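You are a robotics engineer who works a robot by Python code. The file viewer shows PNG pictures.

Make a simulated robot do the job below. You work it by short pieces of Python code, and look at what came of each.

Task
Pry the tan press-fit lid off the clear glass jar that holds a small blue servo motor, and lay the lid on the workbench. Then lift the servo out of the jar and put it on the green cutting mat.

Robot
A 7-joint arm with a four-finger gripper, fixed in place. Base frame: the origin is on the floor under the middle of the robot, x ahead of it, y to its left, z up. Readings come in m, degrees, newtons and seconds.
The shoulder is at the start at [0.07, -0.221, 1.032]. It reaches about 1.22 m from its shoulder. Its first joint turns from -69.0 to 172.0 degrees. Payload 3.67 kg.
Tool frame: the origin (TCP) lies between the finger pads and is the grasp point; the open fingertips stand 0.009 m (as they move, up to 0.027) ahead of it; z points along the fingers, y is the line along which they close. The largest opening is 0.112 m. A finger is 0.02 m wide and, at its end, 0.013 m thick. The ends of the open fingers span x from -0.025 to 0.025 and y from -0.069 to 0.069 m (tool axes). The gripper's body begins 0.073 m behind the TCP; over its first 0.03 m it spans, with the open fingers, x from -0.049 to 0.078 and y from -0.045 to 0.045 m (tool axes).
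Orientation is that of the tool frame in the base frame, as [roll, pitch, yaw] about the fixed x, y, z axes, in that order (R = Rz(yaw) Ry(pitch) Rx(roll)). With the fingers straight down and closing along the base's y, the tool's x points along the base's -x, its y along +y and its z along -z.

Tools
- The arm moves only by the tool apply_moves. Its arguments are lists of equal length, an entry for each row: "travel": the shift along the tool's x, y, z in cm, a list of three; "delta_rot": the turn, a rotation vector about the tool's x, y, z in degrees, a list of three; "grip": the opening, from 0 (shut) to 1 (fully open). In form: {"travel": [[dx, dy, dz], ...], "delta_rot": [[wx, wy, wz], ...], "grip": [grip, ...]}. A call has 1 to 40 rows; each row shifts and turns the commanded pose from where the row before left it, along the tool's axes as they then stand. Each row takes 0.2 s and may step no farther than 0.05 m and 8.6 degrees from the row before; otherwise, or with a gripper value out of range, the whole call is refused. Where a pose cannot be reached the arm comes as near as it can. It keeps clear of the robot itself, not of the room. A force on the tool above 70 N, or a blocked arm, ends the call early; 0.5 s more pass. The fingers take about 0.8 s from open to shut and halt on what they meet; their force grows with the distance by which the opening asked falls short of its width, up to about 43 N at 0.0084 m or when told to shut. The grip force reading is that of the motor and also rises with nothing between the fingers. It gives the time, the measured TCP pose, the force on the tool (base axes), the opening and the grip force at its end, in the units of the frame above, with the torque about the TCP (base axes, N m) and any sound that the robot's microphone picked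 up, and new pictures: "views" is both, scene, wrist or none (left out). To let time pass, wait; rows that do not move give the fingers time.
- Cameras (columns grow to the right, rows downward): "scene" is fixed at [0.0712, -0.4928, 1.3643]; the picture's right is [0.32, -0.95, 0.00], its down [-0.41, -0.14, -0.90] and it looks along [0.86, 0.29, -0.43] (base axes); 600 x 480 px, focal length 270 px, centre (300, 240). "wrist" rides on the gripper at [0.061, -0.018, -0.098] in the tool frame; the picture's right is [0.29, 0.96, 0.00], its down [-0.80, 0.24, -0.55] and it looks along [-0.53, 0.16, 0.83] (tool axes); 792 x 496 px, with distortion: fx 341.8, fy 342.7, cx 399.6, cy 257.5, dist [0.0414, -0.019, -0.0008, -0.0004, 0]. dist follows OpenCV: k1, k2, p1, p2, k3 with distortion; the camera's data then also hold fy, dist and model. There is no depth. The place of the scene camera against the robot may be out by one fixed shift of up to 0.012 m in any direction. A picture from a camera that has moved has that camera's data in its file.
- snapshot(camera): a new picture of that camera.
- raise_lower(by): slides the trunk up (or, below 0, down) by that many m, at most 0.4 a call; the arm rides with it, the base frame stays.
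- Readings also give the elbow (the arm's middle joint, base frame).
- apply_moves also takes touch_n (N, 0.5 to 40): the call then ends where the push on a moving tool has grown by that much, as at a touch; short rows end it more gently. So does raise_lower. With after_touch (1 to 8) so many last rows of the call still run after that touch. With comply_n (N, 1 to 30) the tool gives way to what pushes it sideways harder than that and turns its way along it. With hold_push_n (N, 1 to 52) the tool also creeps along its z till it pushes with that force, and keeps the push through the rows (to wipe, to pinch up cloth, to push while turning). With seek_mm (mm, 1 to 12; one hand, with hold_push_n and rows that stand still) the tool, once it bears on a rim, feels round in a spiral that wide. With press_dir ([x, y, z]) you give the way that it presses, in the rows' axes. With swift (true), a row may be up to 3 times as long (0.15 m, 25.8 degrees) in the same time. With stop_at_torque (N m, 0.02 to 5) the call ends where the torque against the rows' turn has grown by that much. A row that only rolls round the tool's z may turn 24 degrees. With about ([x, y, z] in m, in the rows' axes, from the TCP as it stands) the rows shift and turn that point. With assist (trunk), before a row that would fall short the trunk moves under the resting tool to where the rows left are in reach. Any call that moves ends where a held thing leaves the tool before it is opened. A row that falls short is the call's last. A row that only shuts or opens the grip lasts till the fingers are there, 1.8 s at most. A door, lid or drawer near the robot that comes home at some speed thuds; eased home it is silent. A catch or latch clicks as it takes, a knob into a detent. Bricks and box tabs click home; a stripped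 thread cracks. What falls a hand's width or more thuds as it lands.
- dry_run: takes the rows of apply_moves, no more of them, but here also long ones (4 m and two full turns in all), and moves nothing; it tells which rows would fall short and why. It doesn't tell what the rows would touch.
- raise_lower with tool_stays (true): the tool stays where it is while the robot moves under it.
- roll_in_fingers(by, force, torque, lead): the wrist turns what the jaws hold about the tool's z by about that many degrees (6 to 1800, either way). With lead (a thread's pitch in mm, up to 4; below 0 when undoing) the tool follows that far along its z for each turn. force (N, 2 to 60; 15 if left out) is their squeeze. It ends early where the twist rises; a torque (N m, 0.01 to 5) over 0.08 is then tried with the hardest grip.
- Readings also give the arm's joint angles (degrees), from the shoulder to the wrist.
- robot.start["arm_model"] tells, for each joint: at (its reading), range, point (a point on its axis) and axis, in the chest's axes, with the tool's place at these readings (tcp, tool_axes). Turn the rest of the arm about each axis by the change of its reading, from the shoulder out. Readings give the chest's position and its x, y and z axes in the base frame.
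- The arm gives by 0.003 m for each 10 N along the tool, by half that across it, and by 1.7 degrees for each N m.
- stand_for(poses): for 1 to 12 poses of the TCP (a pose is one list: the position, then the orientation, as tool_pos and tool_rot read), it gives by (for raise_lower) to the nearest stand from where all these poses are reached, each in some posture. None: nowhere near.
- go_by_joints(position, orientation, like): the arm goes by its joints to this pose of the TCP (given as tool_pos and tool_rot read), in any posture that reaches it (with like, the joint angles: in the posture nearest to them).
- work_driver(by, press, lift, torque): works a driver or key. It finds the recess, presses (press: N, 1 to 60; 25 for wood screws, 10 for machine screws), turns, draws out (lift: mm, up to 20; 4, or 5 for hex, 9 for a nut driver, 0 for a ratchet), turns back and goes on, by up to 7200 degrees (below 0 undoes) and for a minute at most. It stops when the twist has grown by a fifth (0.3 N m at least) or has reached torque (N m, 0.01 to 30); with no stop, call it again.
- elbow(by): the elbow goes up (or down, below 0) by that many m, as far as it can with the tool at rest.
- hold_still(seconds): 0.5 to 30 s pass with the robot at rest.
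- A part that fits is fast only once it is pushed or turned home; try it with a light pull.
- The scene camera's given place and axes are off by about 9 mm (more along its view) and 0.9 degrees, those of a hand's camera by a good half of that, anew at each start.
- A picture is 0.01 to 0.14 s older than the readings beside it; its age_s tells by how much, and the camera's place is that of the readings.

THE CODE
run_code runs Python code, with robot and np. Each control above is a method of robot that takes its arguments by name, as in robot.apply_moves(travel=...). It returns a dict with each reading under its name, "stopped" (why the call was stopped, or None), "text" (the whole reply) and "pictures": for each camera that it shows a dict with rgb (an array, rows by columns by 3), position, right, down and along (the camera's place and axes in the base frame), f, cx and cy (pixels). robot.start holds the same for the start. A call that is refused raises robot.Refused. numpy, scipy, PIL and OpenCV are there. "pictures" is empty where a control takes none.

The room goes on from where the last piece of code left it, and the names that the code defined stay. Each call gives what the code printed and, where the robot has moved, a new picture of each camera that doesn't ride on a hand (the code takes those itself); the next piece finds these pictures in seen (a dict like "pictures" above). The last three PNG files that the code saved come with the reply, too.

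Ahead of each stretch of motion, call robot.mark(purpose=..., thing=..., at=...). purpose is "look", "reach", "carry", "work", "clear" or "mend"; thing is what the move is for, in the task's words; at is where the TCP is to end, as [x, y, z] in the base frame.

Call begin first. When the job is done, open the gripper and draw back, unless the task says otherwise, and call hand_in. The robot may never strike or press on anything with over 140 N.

Request:
begin()

```text
The code runs in /workdir/runs/start0.
time_s: 0.0
tool_pos: [0.4258, -0.5977, 1.067]
tool_rot: [-180.0, 0.1, 179.9]
ft_force: [-0.5, 0.0, -0.1]
wrist_torque: [0.02, 0.04, -0.02]
width: 0.1118
gripper_force: 0.0
joint angles: [169.6, 1.4, -50.3, 118.2, 8.8, -54.3, -55.1]
elbow: [0.1886, -0.2638, 1.5382]
trunk travel left (down, up): [-0.48, 0.36]
chest position: [0.0001, -0.0013, 1.0325]
chest axes: [[1.0, -0.0002, -0.0001], [0.0002, 1.0, 0.0004], [0.0001, -0.0004, 1.0]]
at 0 s; pictures: scene
```

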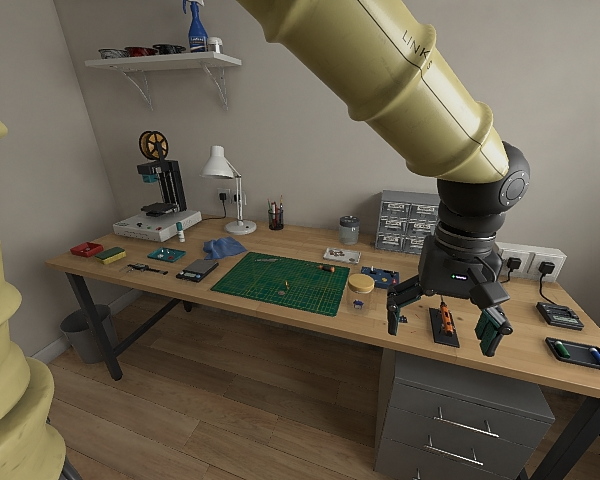

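```python
from PIL import Image
import cv2
print(robot.start.keys())
for k,v in robot.start.items():
    if k!='pictures': print(k,v)
s=robot.snapshot(camera='scene'); w=robot.snapshot(camera='wrist')
S0=s['pictures']['scene']; W0=w['pictures']['wrist']
for P in (S0,W0):
    print({k:v for k,v in P.items() if k!='rgb'})
Image.fromarray(S0['rgb']).crop((300,230,500,370)).resize((1400,980),Image.BICUBIC).save('s.png')
Image.fromarray(W0['rgb']).resize((1584,992),Image.BICUBIC).save('w.png')
```

```text
dict_keys(['stopped', 'text', 'time_s', 'tool_pos', 'tool_rot', 'ft_force', 'wrist_torque', 'width', 'gripper_force', 'joint angles', 'elbow', 'trunk travel left (down, up)', 'chest position', 'chest axes', 'pictures', 'arm_model'])
stopped None
text time_s: 0.0
tool_pos: [0.4258, -0.5977, 1.067]
tool_rot: [-180.0, 0.1, 179.9]
ft_force: [-0.5, 0.0, -0.1]
wrist_torque: [0.02, 0.04, -0.02]
width: 0.1118
gripper_force: 0.0
joint angles: [169.6, 1.4, -50.3, 118.2, 8.8, -54.3, -55.1]
elbow: [0.1886, -0.2638, 1.5382]
trunk travel left (down, up): [-0.48, 0.36]
chest position: [0.0001, -0.0013, 1.0325]
chest axes: [[1.0, -0.0002, -0.0001], [0.0002, 1.0, 0.0004], [0.0001, -0.0004, 1.0]]
time_s 0.0
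tool_pos [0.4258, -0.5977, 1.067]
tool_rot [-180.0, 0.1, 179.9]
ft_force [-0.5, 0.0, -0.1]
wrist_torque [0.02, 0.04, -0.02]
width 0.1118
gripper_force 0.0
joint angles [169.6, 1.4, -50.3, 118.2, 8.8, -54.3, -55.1]
elbow [0.1886, -0.2638, 1.5382]
trunk travel left (down, up) [-0.48, 0.36]
chest position [0.0001, -0.0013, 1.0325]
chest axes [[1.0, -0.0002, -0.0001], [0.0002, 1.0, 0.0004], [0.0001, -0.0004, 1.0]]
arm_model {'at': [169.6, 1.43, -50.33, 118.19, 8.77, -54.33, -55.07], 'range': [[-66.0, 170.0], [-23.0, 147.0], [-147.0, 147.0], [2.0, 144.0], [-164.0, 164.0], [-115.0, 115.0], [-172.0, 172.0]], 'point': [[0.0699, -0.1357, 0.0001], [0.0699, -0.221, 0.0002], [0.098, -0.2249, 0.1536], [0.1866, -0.262, 0.5066], [0.2746, -0.3784, 0.4465], [0.4264, -0.5961, 0.2564], [0.4264, -0.5961, 0.2014]], 'axis': [[0.0, -1.0, 0.0004], [0.9836, -0.0001, -0.1805], [0.1804, -0.0246, 0.9833], [0.76, 0.6381, -0.1235], [0.4651, -0.6667, -0.5824], [-0.8203, -0.5719, -0.0005], [0.0008, -0.0004, -1.0]], 'slides': [False, False, False, False, False, False, False], 'tcp': [0.4266, -0.5961, 0.0349], 'tool_axes': [[-1.0, 0.0009, -0.0008], [0.0009, 1.0, -0.0004], [0.0008, -0.0004, -1.0]]}
{'position': array([ 0.0712, -0.4928,  1.3643]), 'right': array([ 0.3197, -0.9475,  0.    ]), 'down': array([-0.4077, -0.1376, -0.9027]), 'along': array([ 0.8553,  0.2886, -0.4303]), 'f': 270.3, 'cx': 300.0, 'cy': 240.0, 'age_s': 0.096}
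{'position': array([ 0.3668, -0.6153,  1.1652]), 'right': array([-0.2862,  0.9581,  0.0011]), 'down': array([0.7976, 0.2376, 0.5544]), 'along': array([ 0.5309,  0.1595, -0.8323]), 'f': 341.8, 'cx': 399.6, 'cy': 257.5, 'fy': 342.7, 'dist': array([ 0.0414, -0.019 , -0.0008, -0.0004,  0.    ]), 'model': 'radial', 'age_s': 0.109}
at 0 s; pictures: s.png, w.png
```

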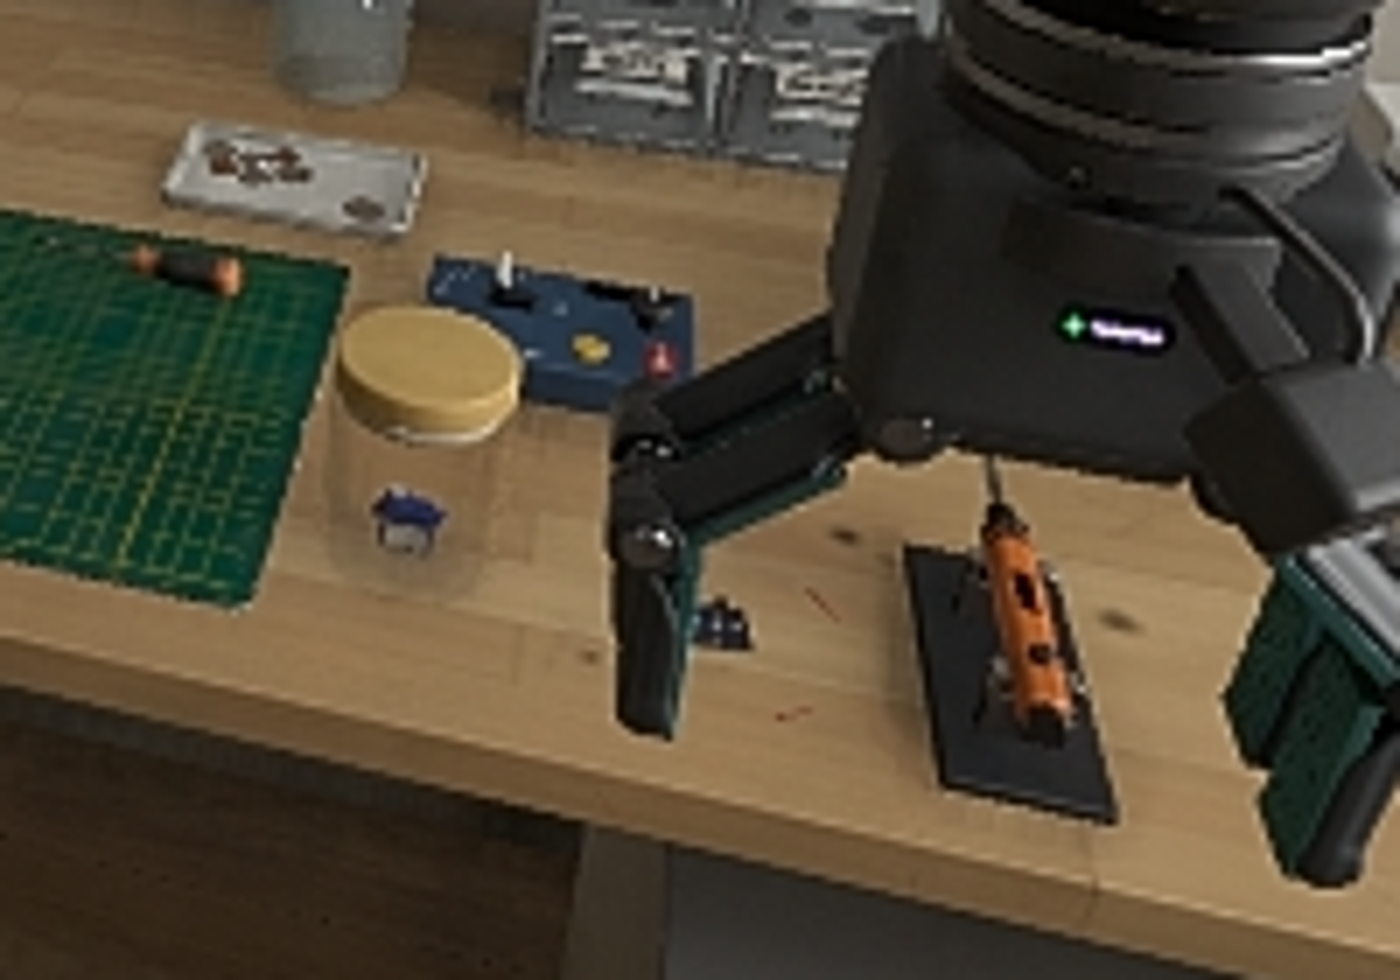

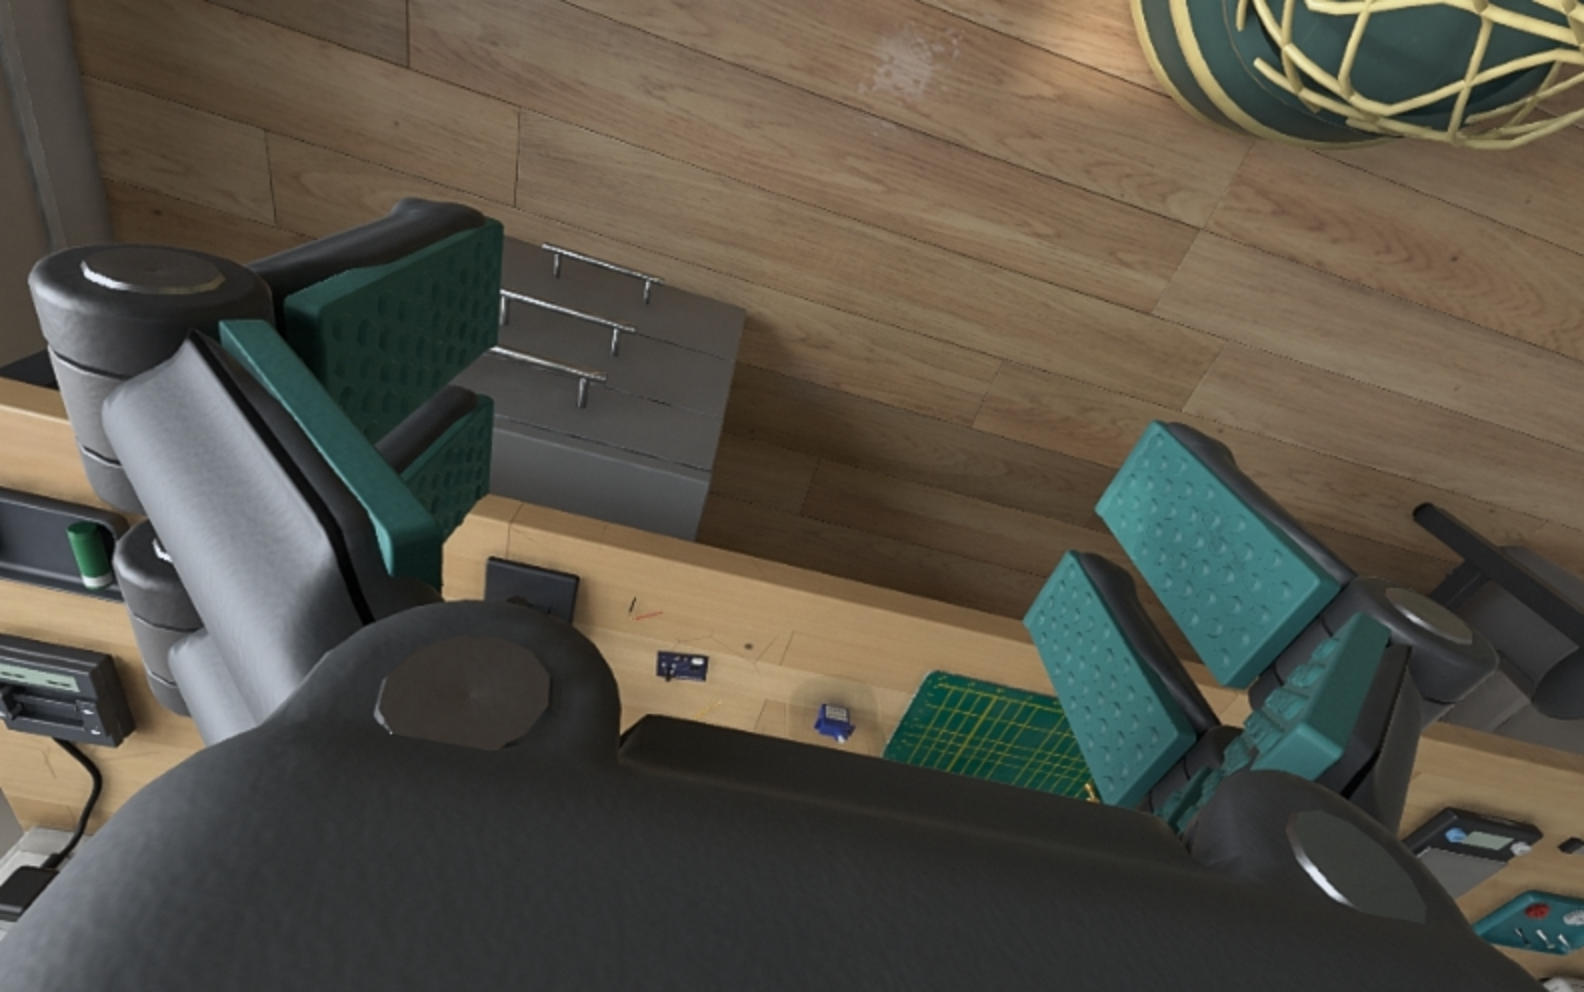

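```python
from scipy.spatial.transform import Rotation as Rot
def ray(P,u,v):
    if 'dist' in P:
        K=np.array([[P['f'],0,P['cx']],[0,P['fy'],P['cy']],[0,0,1]])
        x,y=cv2.undistortPoints(np.array([[[u,v]]],float),K,np.array(P['dist']))[0,0]
    else:
        x,y=(u-P['cx'])/P['f'],(v-P['cy'])/P['f']
    d=np.array(P['along'])+x*np.array(P['right'])+y*np.array(P['down'])
    return np.array(P['position']),d/np.linalg.norm(d)
def proj(P,X):
    X=np.atleast_2d(X)-np.array(P['position'])
    c=np.stack([X@P['right'],X@P['down'],X@P['along']],1)
    if 'dist' in P:
        K=np.array([[P['f'],0,P['cx']],[0,P['fy'],P['cy']],[0,0,1]])
        return cv2.projectPoints(c,np.zeros(3),np.zeros(3),K,np.array(P['dist']))[0][:,0]
    return np.stack([P['cx']+P['f']*c[:,0]/c[:,2],P['cy']+P['f']*c[:,1]/c[:,2]],1)
def tri(*obs):
    A=np.zeros((3,3));b=np.zeros(3);R=[]
    for P,u,v in obs:
        o,d=ray(P,u,v);M=np.eye(3)-np.outer(d,d);A+=M;b+=M@o;R.append((o,M))
    X=np.linalg.solve(A,b)
    return X,[float(np.linalg.norm(M@(X-o))) for o,M in R]
def onz(P,u,v,z):
    o,d=ray(P,u,v);return o+d*(z-o[2])/d[2]
def crop(P,box,s,name):
    im=Image.fromarray(P['rgb']).crop(box); im.resize((im.width*s,im.height*s),Image.BICUBIC).save(name)
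np.set_printoptions(precision=4,suppress=True)
sc=lambda x,y:(S0,300+x/7-.5,230+y/7-.5)
wc=lambda x,y:(W0,x/2-.5,y/2-.5)
print('servo',tri(sc(408,520),wc(835,722)))
print('mat corner',tri(sc(245,610),wc(930,670)))
print('knot',tri(sc(590,657),wc(749,646)))
print('iron base',tri(sc(942,785),wc(579,577)),tri(sc(1117,820),wc(488,558)))
crop(S0,(335,260,395,325),16,'s.png')
crop(W0,(380,320,460,390),12,'w.png')
crop(S0,(180,200,420,340),6,'s2.png')
```

```text
servo (array([ 0.825 , -0.4455,  0.7699]), [0.0068122992174609555, 0.006812299217460888])
mat corner (array([ 0.7557, -0.3816,  0.7543]), [0.0065713409115969665, 0.006571340911596958])
knot (array([ 0.7687, -0.5366,  0.7591]), [0.007519565140958779, 0.007519565140958721])
iron base (array([ 0.6961, -0.6692,  0.7998]), [0.007524081586980804, 0.007524081586980866]) (array([ 0.6593, -0.7154,  0.8382]), [0.006722079650872438, 0.006722079650872464])
at 0 s; pictures: s.png, w.png, s2.png
```

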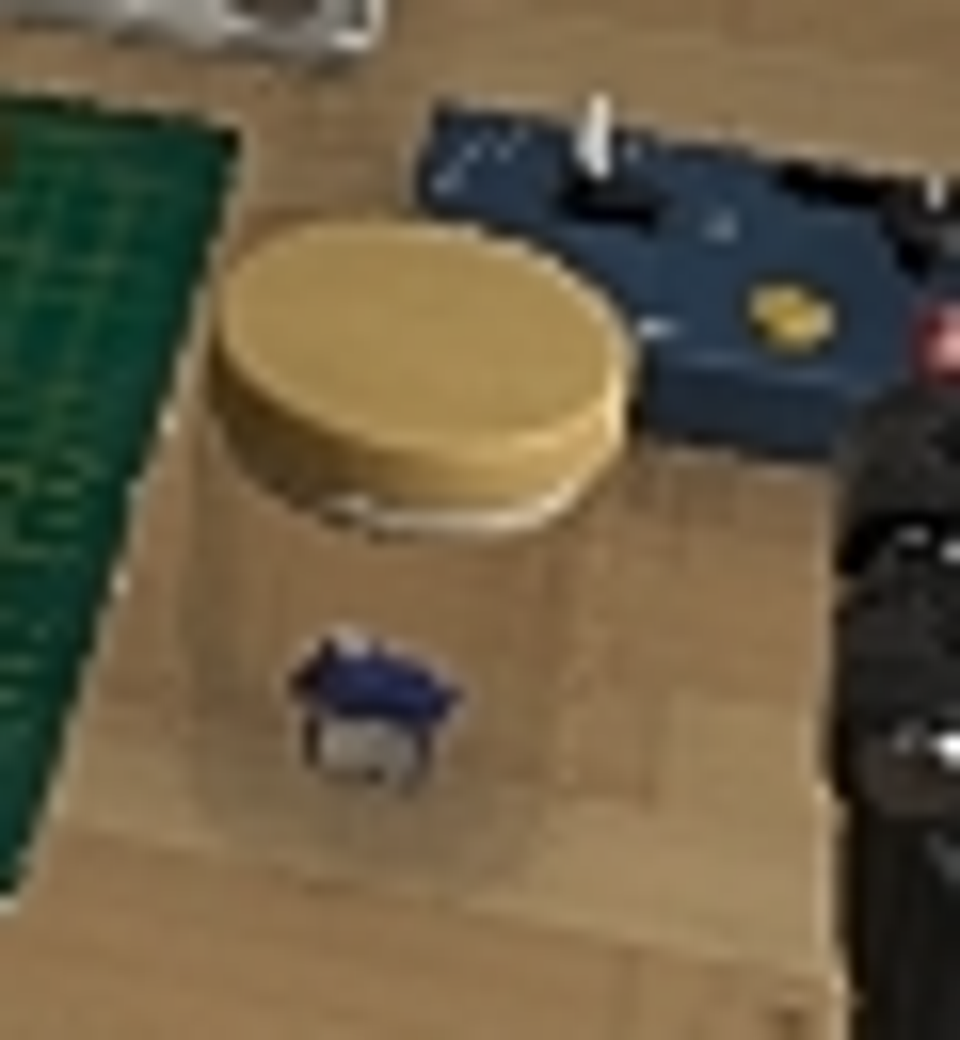

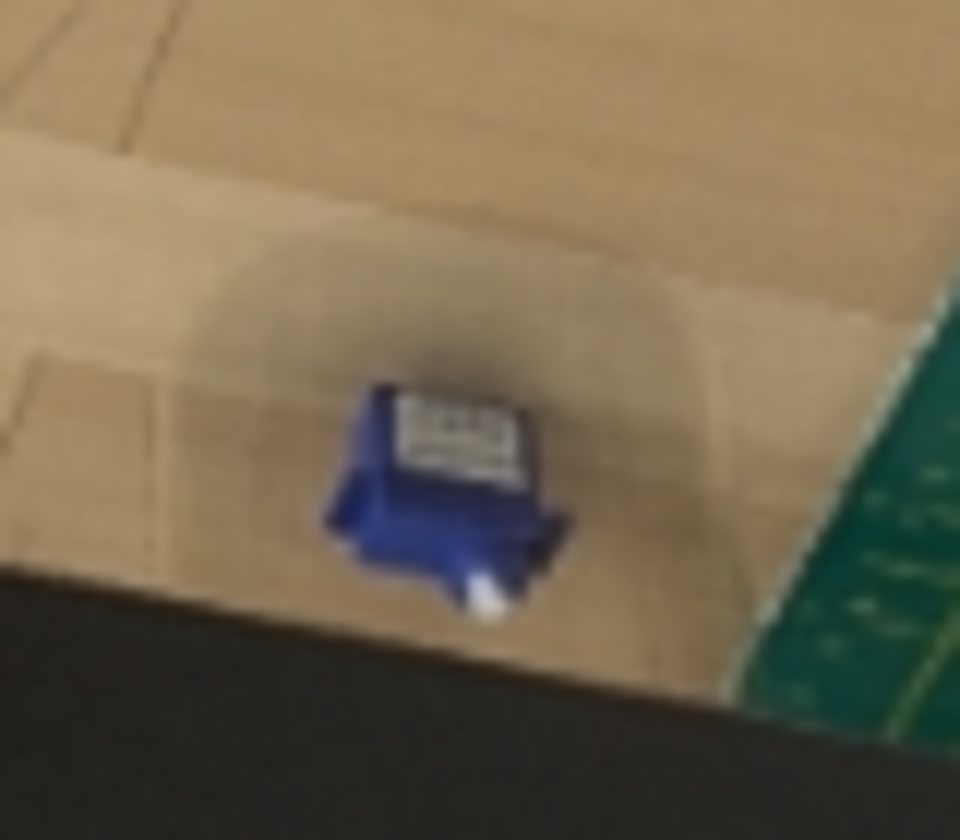

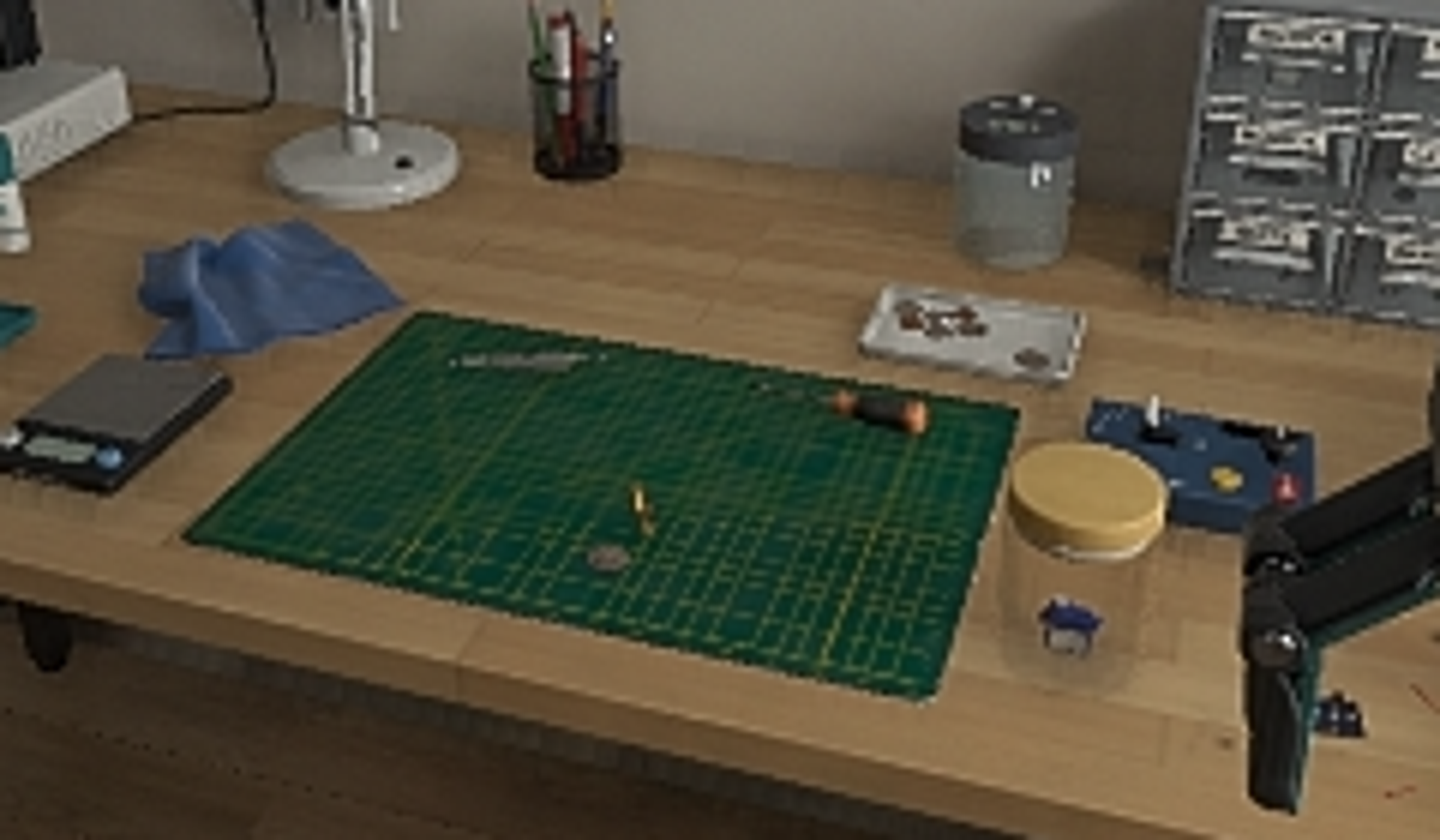

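```python
def ortho(P,z,x0,x1,y0,y1,res,name,grid=0.05):
    xs=np.arange(x1,x0,-res);ys=np.arange(y1,y0,-res)
    X,Y=np.meshgrid(xs,ys,indexing='ij')
    uv=proj(P,np.stack([X.ravel(),Y.ravel(),np.full(X.size,z)],1)).reshape(*X.shape,2).astype(np.float32)
    im=cv2.remap(P['rgb'],uv[...,0],uv[...,1],cv2.INTER_CUBIC).copy()
    for x in np.arange(np.ceil(x0/grid)*grid,x1,grid):
        r=int(round((x1-x)/res));cv2.putText(im,'%.2f'%x,(0,r),0,.4,(255,255,255))
        for y in np.arange(np.ceil(y0/grid)*grid,y1,grid):
            c=int(round((y1-y)/res));cv2.drawMarker(im,(c,r),(255,0,255),0,6)
    for y in np.arange(np.ceil(y0/grid)*grid,y1,grid):
        c=int(round((y1-y)/res));cv2.putText(im,'%.2f'%y,(c-20,12),0,.4,(255,255,255))
    Image.fromarray(im).save(name);return im
ortho(S0,0.755,0.62,1.3,-0.85,0.1,0.0007,'o.png')
ortho(W0,0.755,0.62,1.0,-0.85,-0.2,0.0005,'o2.png')
s16=lambda x,y:(335+x/16-.5,260+y/16-.5)
for z in (0.83,0.84,0.85,0.86):
    a=onz(S0,*s16(215,310),z);b=onz(S0,*s16(630,365),z);print(z,(a+b)/2,np.linalg.norm(a-b))
print(onz(S0,*s16(365,775),0.76), onz(S0,*s16(185,740),0.755),onz(S0,*s16(545,810),0.755),onz(S0,*s16(350,895),0.755))
crop(S0,(375,215,525,365),7,'g.png')
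```

```text
0.83 [ 0.889 -0.441  0.83 ] 0.08886783657639724
0.84 [ 0.8736 -0.4419  0.84  ] 0.08720457929441335
0.85 [ 0.8583 -0.4429  0.85  ] 0.08554132201242952
0.86 [ 0.843  -0.4439  0.86  ] 0.08387806473044569
[ 0.8258 -0.444   0.76  ] [ 0.8312 -0.405   0.755 ] [ 0.8328 -0.4813  0.755 ] [ 0.793  -0.4458  0.755 ]
at 0 s; pictures: o.png, o2.png, g.png
```

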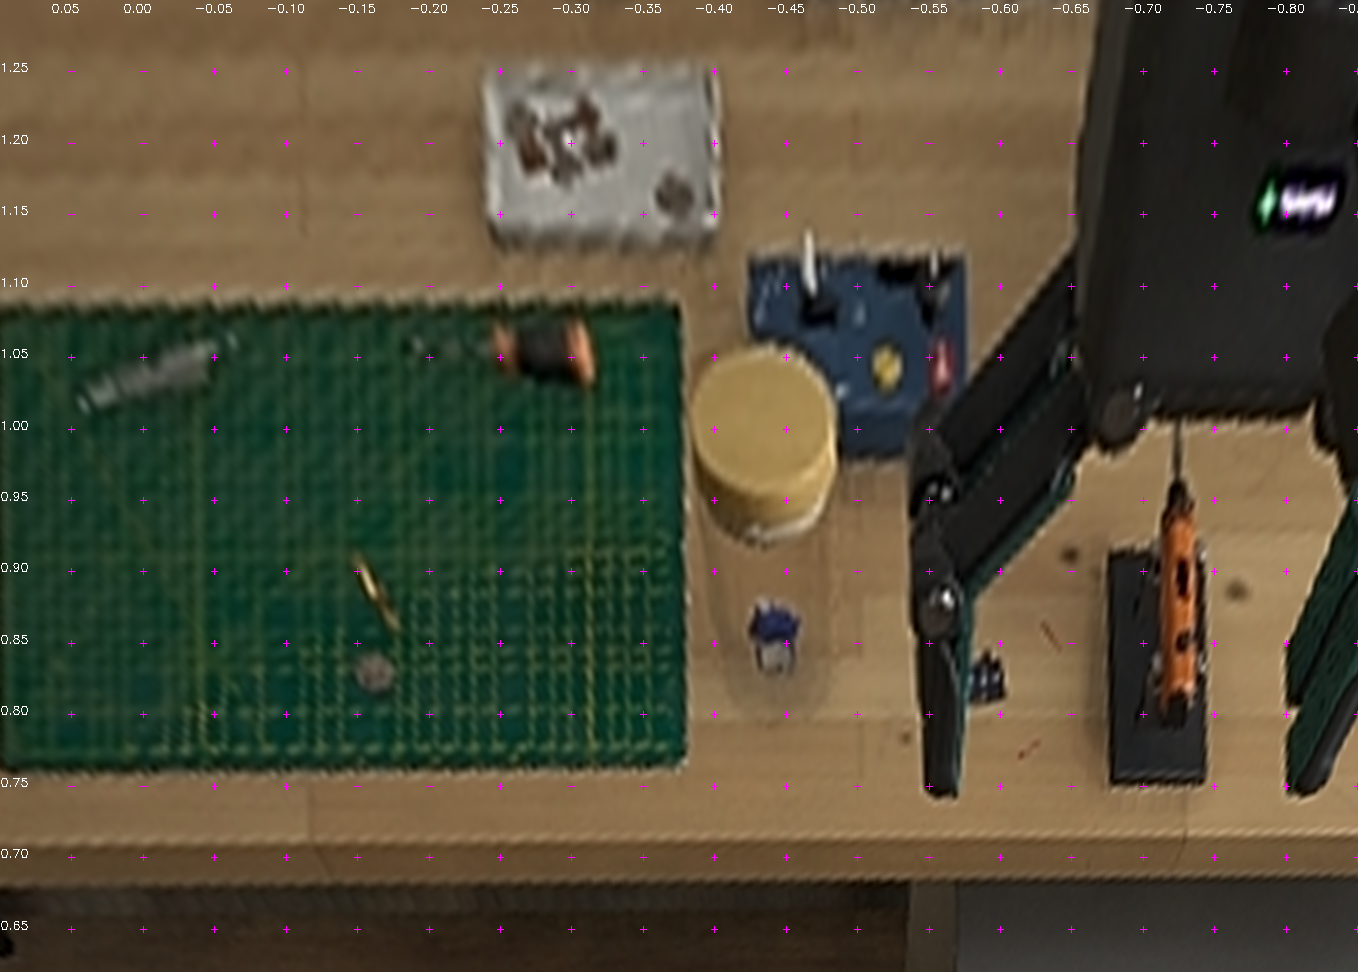

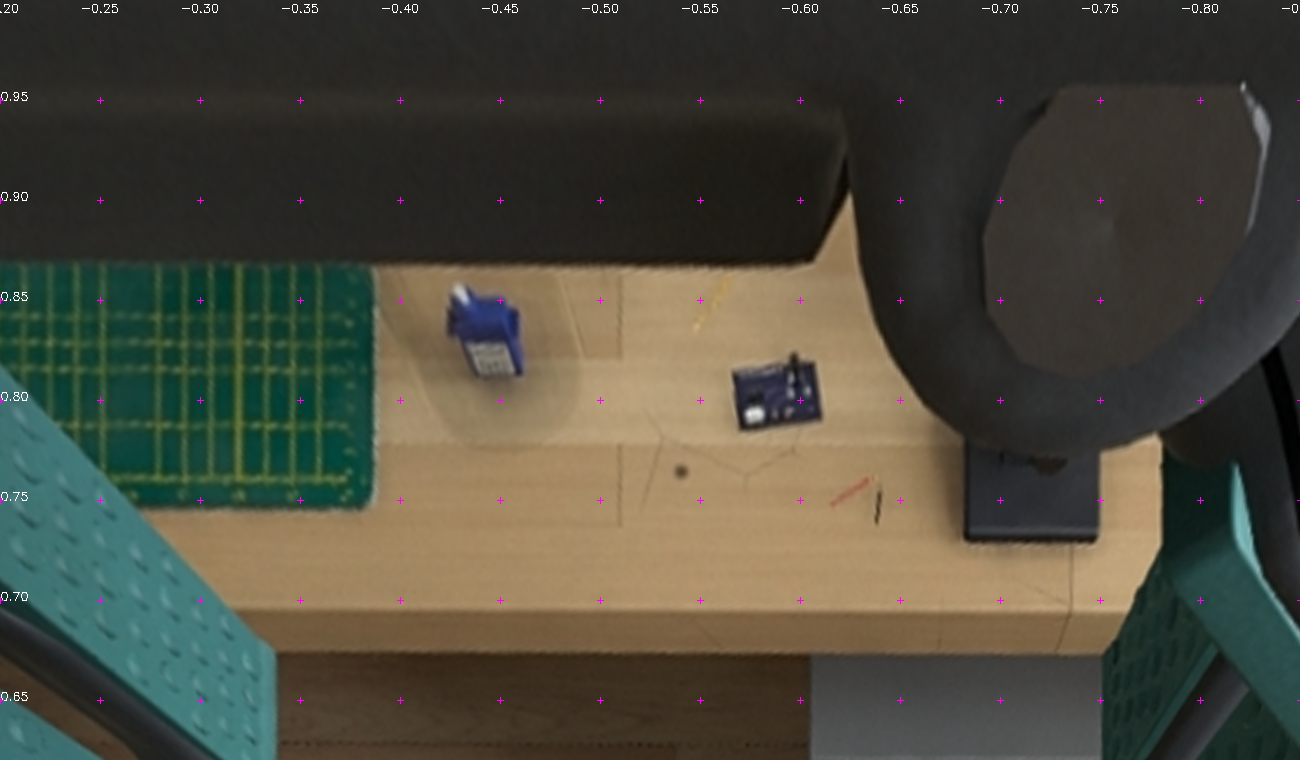

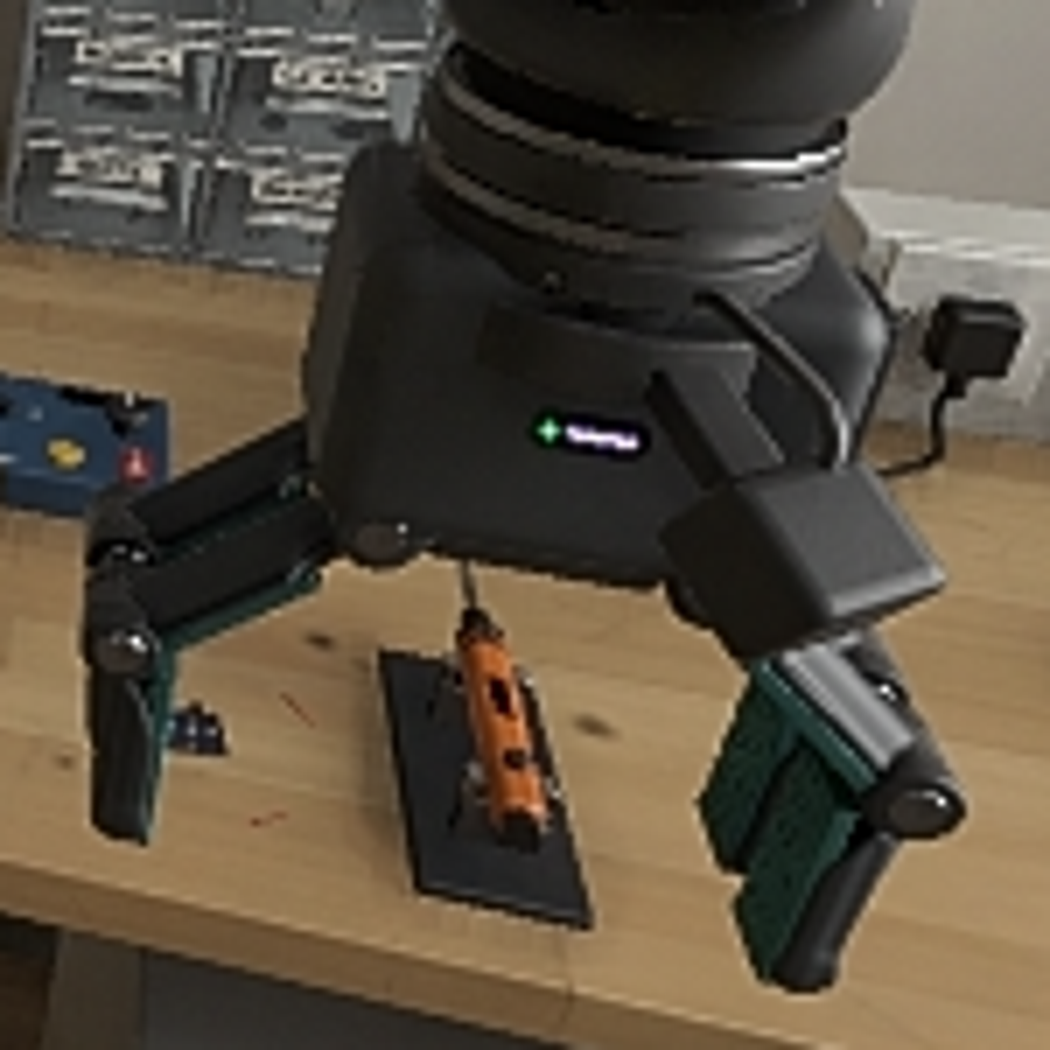

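```python
last=robot.start
def pose(r): return np.array(r['tool_pos'],float),Rot.from_euler('xyz',r['tool_rot'],degrees=True)
def Rdown(yaw): return Rot.from_euler('xyz',[180,0,180+yaw],degrees=True)
def rows_from(p0,R0,pts):
    T=[];D=[];G=[]
    for p,R,g in pts:
        T.append((R0.inv().apply(p-p0)*100).tolist());D.append((R0.inv()*R).as_rotvec(degrees=True).tolist());G.append(float(g));p0,R0=p,R
    return dict(travel=T,delta_rot=D,grip=G)
def path(p0,R0,g0,way,R1,g1,step=0.04,rstep=7.5,nmin=3,grange=(0,1),rrange=(0,1)):
    P=np.array([p0]+[np.array(w,float) for w in way])
    for _ in range(3):
        if len(P)>2:
            Q=[P[0]]
            for i in range(1,len(P)-1):
                for o in (P[i-1],P[i+1]):
                    L=np.linalg.norm(o-P[i]);Q.append(P[i]+(o-P[i])*min(0.25,0.02/max(L,1e-9)))
            P=np.array(Q+[P[-1]])
    s=np.r_[0,np.cumsum(np.linalg.norm(np.diff(P,axis=0),axis=1))]
    rv=(R0.inv()*R1).as_rotvec()
    n=max(nmin,int(np.ceil(1.5*s[-1]/step)),int(np.ceil(1.5*np.degrees(np.linalg.norm(rv))/rstep/(rrange[1]-rrange[0]))))
    out=[]
    for i in range(1,n+1):
        t=i/n;u=3*t*t-2*t**3
        p=np.array([np.interp(u*s[-1],s,P[:,k]) for k in range(3)]) if s[-1]>0 else P[0]
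        ur=np.clip((u-rrange[0])/(rrange[1]-rrange[0]),0,1);ug=np.clip((u-grange[0])/(grange[1]-grange[0]),0,1)
        out.append((p,R0*Rot.from_rotvec(rv*ur),g0+(g1-g0)*ug))
    return out
grip=1.0
def go(way,R1=None,g1=None,views='both',dry=False,kw={},**k):
    global last,grip
    p0,R0=pose(last)
    if R1 is None:R1=R0
    if g1 is None:g1=grip
    rows=rows_from(p0,R0,path(p0,R0,grip,way,R1,g1,**k))
    if dry:
        print(len(rows['grip']),robot.dry_run(**rows)['text']);return
    last=robot.apply_moves(**rows,views=views,**kw);grip=g1
    print(last['text']);return last
def snap():
    return robot.snapshot(camera='scene')['pictures']['scene'],robot.snapshot(camera='wrist')['pictures']['wrist']
go([[0.76,-0.47,0.99],[0.82,-0.45,0.93],[0.82,-0.45,0.86]],Rdown(0),dry=True)
print(robot.stand_for(poses=[[0.82,-0.45,0.86,180,0,180],[0.905,-0.6,0.77,180,0,180],[0.82,-0.45,0.79,180,0,90],[0.82,-0.45,0.79,180,0,-90],[0.85,-0.29,0.78,180,0,90]])['text'])
```

```text
20 every row is in reach
by: 0.0
at 0 s; pictures: scene
```

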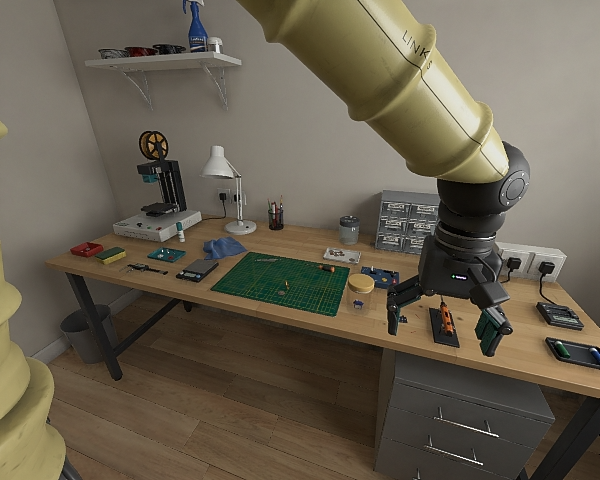

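```python
robot.mark(purpose='reach',thing='tan press-fit lid',at=[0.82,-0.45,0.865])
r=go([[0.765,-0.47,0.965]],Rdown(0),step=0.048)
S1,W1=snap()
crop(W1,(0,0,792,496),2,'w.png')
```

```text
time_s: 2.9
tool_pos: [0.7652, -0.4688, 0.9655]
tool_rot: [-180.0, 0.0, 179.9]
ft_force: [0.3, 0.6, -0.5]
wrist_torque: [-0.01, 0.01, -0.03]
width: 0.1118
gripper_force: 0.1
joint angles: [138.7, -5.5, -35.5, 91.0, 30.9, -59.5, -42.3]
elbow: [0.437, -0.1926, 1.405]
joints allow a turn about the tool's z of: [150.0, -190.0]
trunk travel left (down, up): [-0.48, 0.36]
chest position: [0.0003, -0.0011, 1.0327]
chest axes: [[1.0, 0.0, -0.0003], [0.0, 1.0, 0.0003], [0.0003, -0.0003, 1.0]]
at 3 s; pictures: scene, w.png
```

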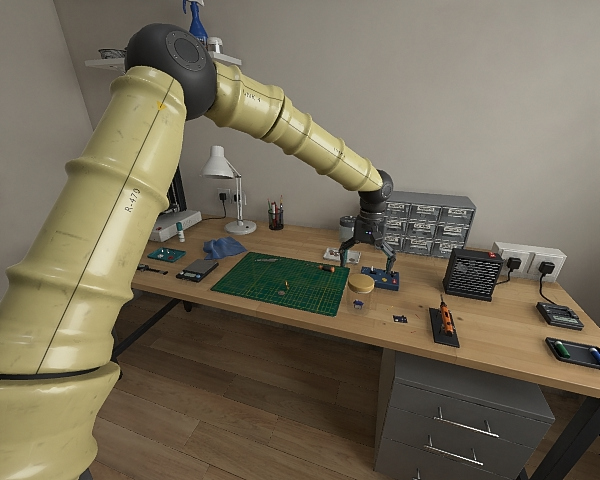

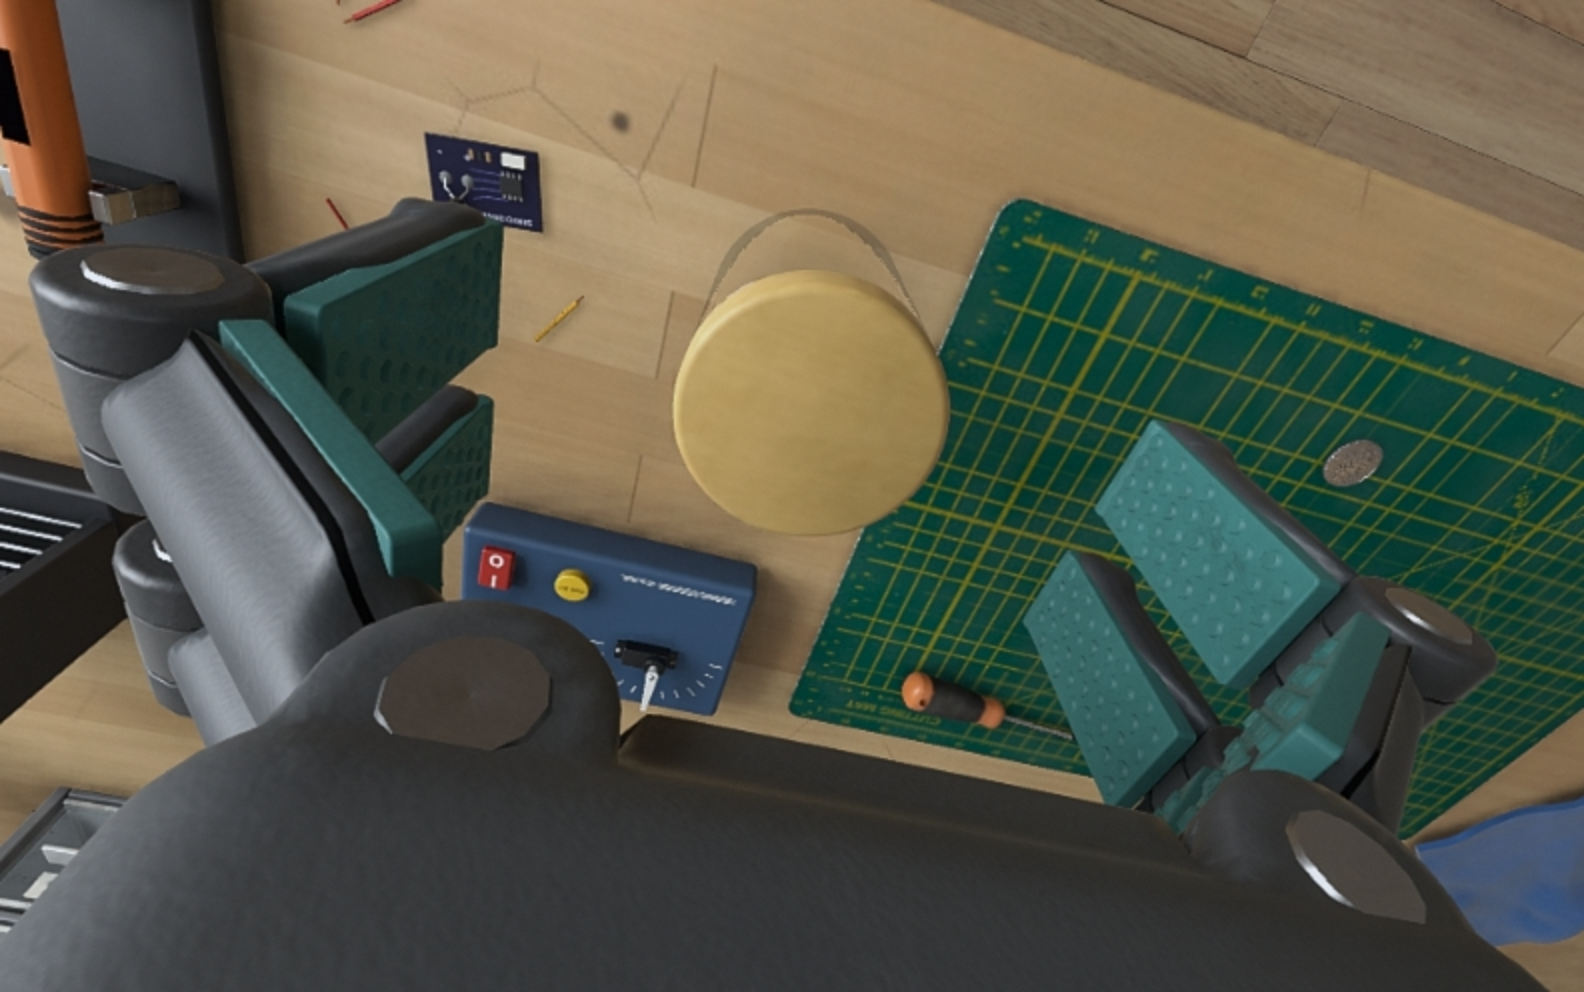

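```python
w1=lambda x,y:(W1,x/2-.5,y/2-.5)
print('knot',tri(wc(749,646),w1(621,121)))
print('board c',tri(wc(709,656),w1(539,152)),tri(wc(657,651),w1(425,132)),tri(wc(706,682),w1(543,232)))
print('mat corner',tri(wc(932,672),w1(1012,201)))
print('edge mark',tri(wc(793,632),w1(716,65)))
for z in (0.85,0.86,0.87,0.88):
    pts=np.array([onz(*w1(x,y),z) for x,y in [(678,410),(700,490),(745,523),(812,535),(880,517),(930,470),(945,410),(920,340),(870,303),(810,292),(740,312),(700,350)]])
    A=np.c_[2*pts[:,:2],np.ones(len(pts))];c=np.linalg.lstsq(A,(pts[:,:2]**2).sum(1),rcond=None)[0];print(z,c[:2],np.sqrt(c[2]+c[0]**2+c[1]**2))
def fitc(pts):
    pts=np.array(pts);A=np.c_[2*pts[:,:2],np.ones(len(pts))];c=np.linalg.lstsq(A,(pts[:,:2]**2).sum(1),rcond=None)[0];R=np.sqrt(c[2]+c[0]**2+c[1]**2);return c[:2],R,np.std(np.linalg.norm(pts[:,:2]-c[:2],axis=1))
crop(W1,(320,90,490,280),6,'w.png')
ortho(W1,0.752,0.66,1.1,-0.78,-0.2,0.0005,'o.png')
def avg(cam,n=8):
    Ps=[robot.snapshot(camera=cam)['pictures'][cam] for _ in range(n)]
    P=dict(Ps[-1]);P['rgb']=np.mean([p['rgb'].astype(float) for p in Ps],0).round().astype(np.uint8);return P
S1=avg('scene')
crop(S1,(325,200,425,330),9,'s.png')
```

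```text
knot (array([ 0.7443, -0.5426,  0.7739]), [0.0014200276228350406, 0.0014200276228350246])
board c (array([ 0.7632, -0.5703,  0.7742]), [0.0015714861397917532, 0.0015714861397915854]) (array([ 0.7691, -0.6106,  0.7741]), [0.001769457943175125, 0.0017694579431749872]) (array([ 0.7907, -0.5664,  0.7758]), [0.0017244153195704877, 0.0017244153195706197])
mat corner (array([ 0.727 , -0.3956,  0.7779]), [0.0015178049965651286, 0.0015178049965652541])
edge mark (array([ 0.718 , -0.5136,  0.7763]), [0.0020780550935612947, 0.002078055093561122])
0.85 [ 0.8057 -0.4511] 0.04594475890217829
0.86 [ 0.801  -0.4527] 0.04379277956249665
0.87 [ 0.7963 -0.4543] 0.04164080022282732
0.88 [ 0.7916 -0.4559] 0.03948882088314243
at 3 s; pictures: w.png, o.png, s.png
```

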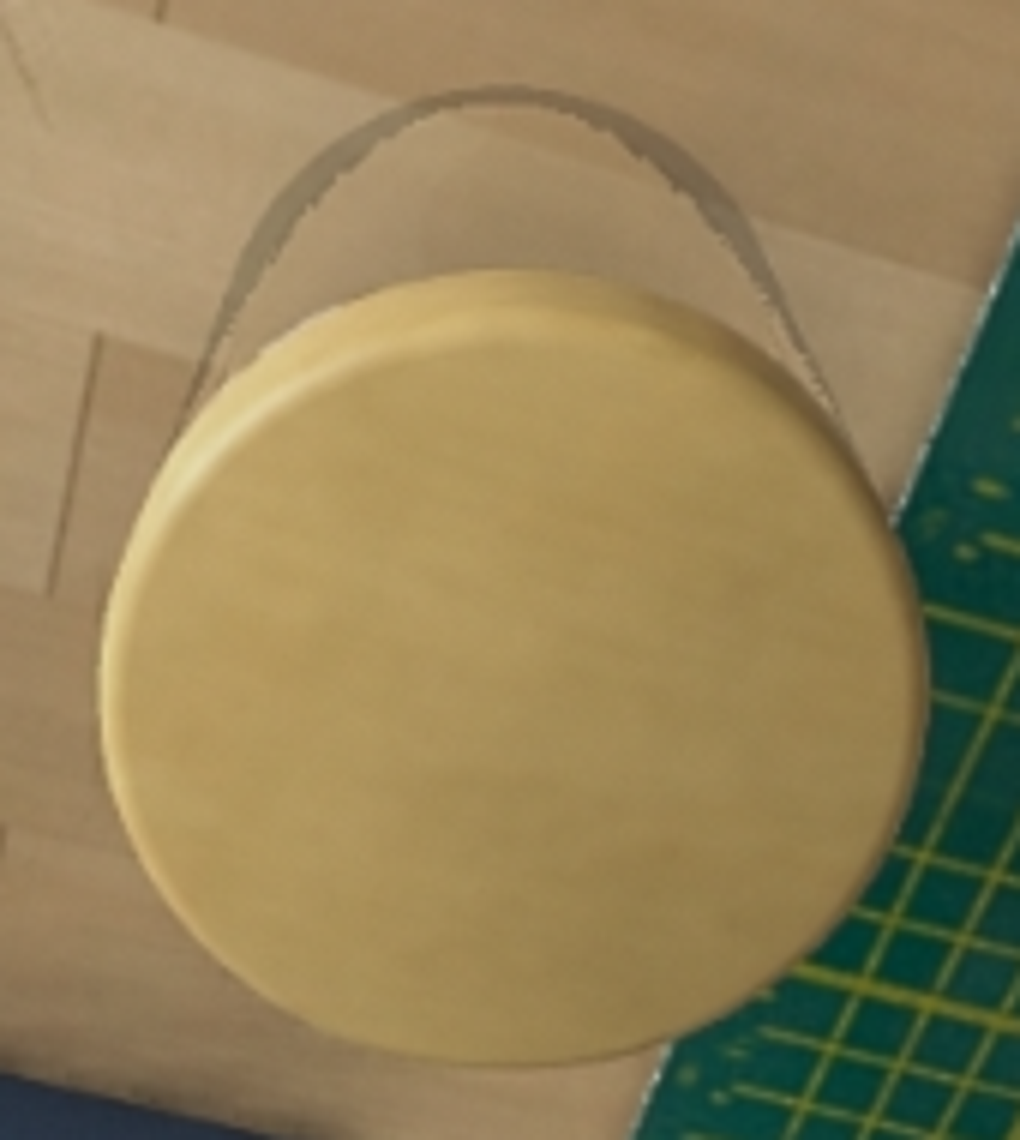

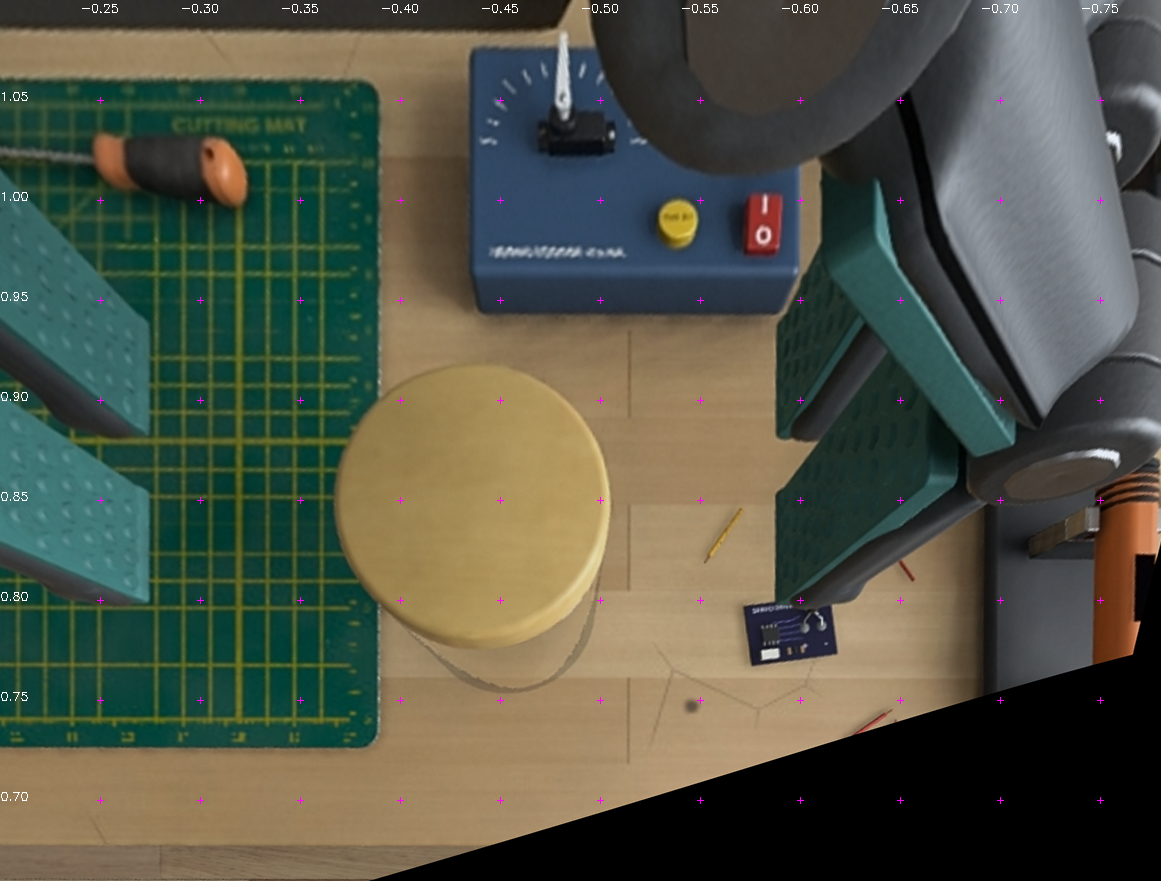

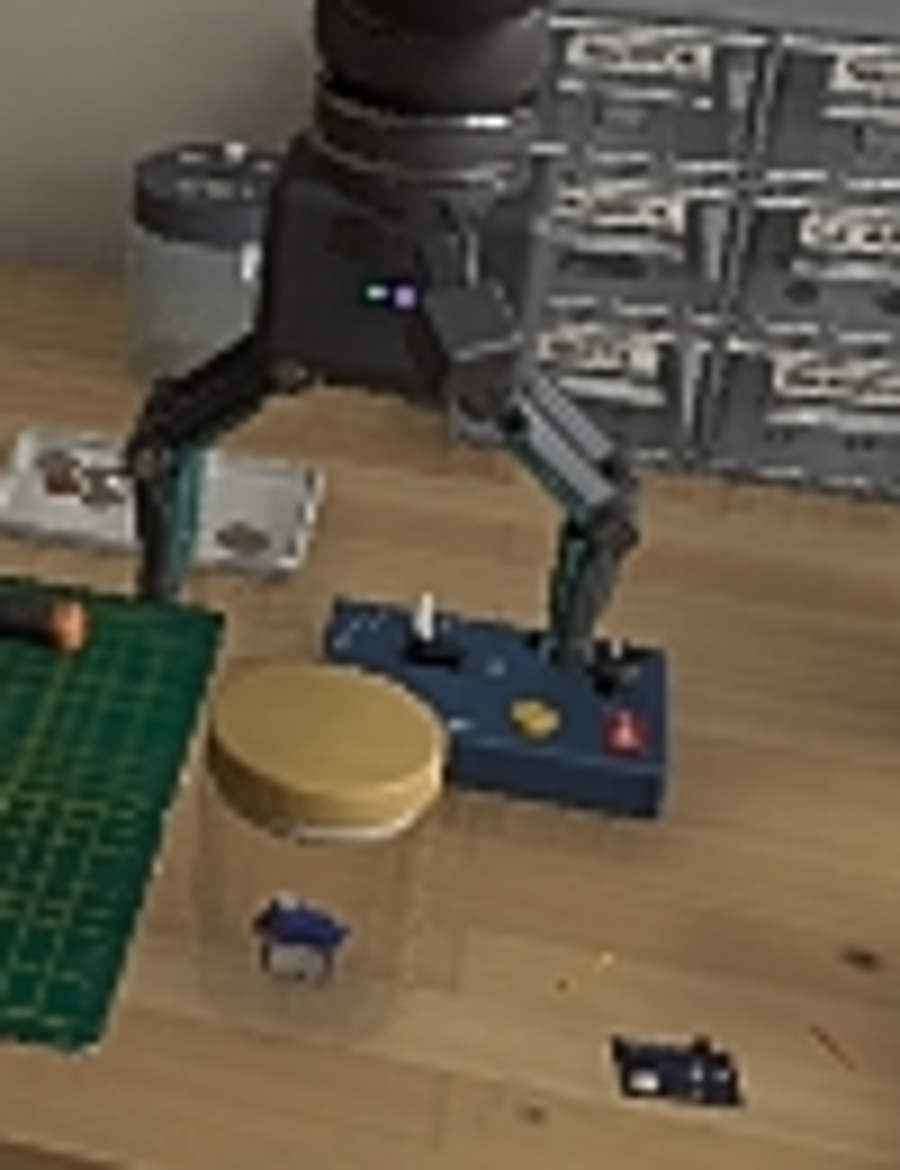

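```python
from scipy.optimize import least_squares
T0=pose(robot.start);T1=pose(last)
tips=np.array([[0.025,-0.056,0.009],[0.005,-0.056,0.009],[-0.005,-0.056,0.009],[-0.025,-0.056,0.009],[0.025,0.056,0.009],[0.005,0.056,0.009],[-0.005,0.056,0.009],[-0.025,0.056,0.009]])
print((proj(W1,T1[0]+T1[1].apply(tips))+.5)*2)
print((proj(S0,T0[0]+T0[1].apply(tips))+.5-[375,215])*7)
print((proj(S1,T1[0]+T1[1].apply(tips))+.5-[325,200])*9)
W1=avg('wrist',4)
crop(W1,(190,90,290,260),6,'a.png');crop(W1,(490,190,620,330),6,'b.png')
```

```text
[[ 469.9739  232.0539]
 [ 466.6339  358.9754]
 [ 465.0238  413.4852]
 [ 461.9004  508.6477]
 [1143.1619  432.1512]
 [1083.5448  524.2038]
 [1057.4825  564.637 ]
 [1011.3395  636.5708]]
[[ 806.5506 1025.157 ]
 [ 779.1678  947.2513]
 [ 766.3693  910.8388]
 [ 742.3722  842.5655]
 [ 196.5794  883.0127]
 [ 196.328   817.0049]
 [ 196.2099  785.989 ]
 [ 195.9873  727.5496]]
[[583.826  693.3342]
 [586.3204 659.6512]
 [587.5258 643.3749]
 [589.8573 611.8912]
 [215.2248 630.5876]
 [225.6138 599.6549]
 [230.641  584.6864]
 [240.3786 555.6932]]
at 3 s; pictures: a.png, b.png
```

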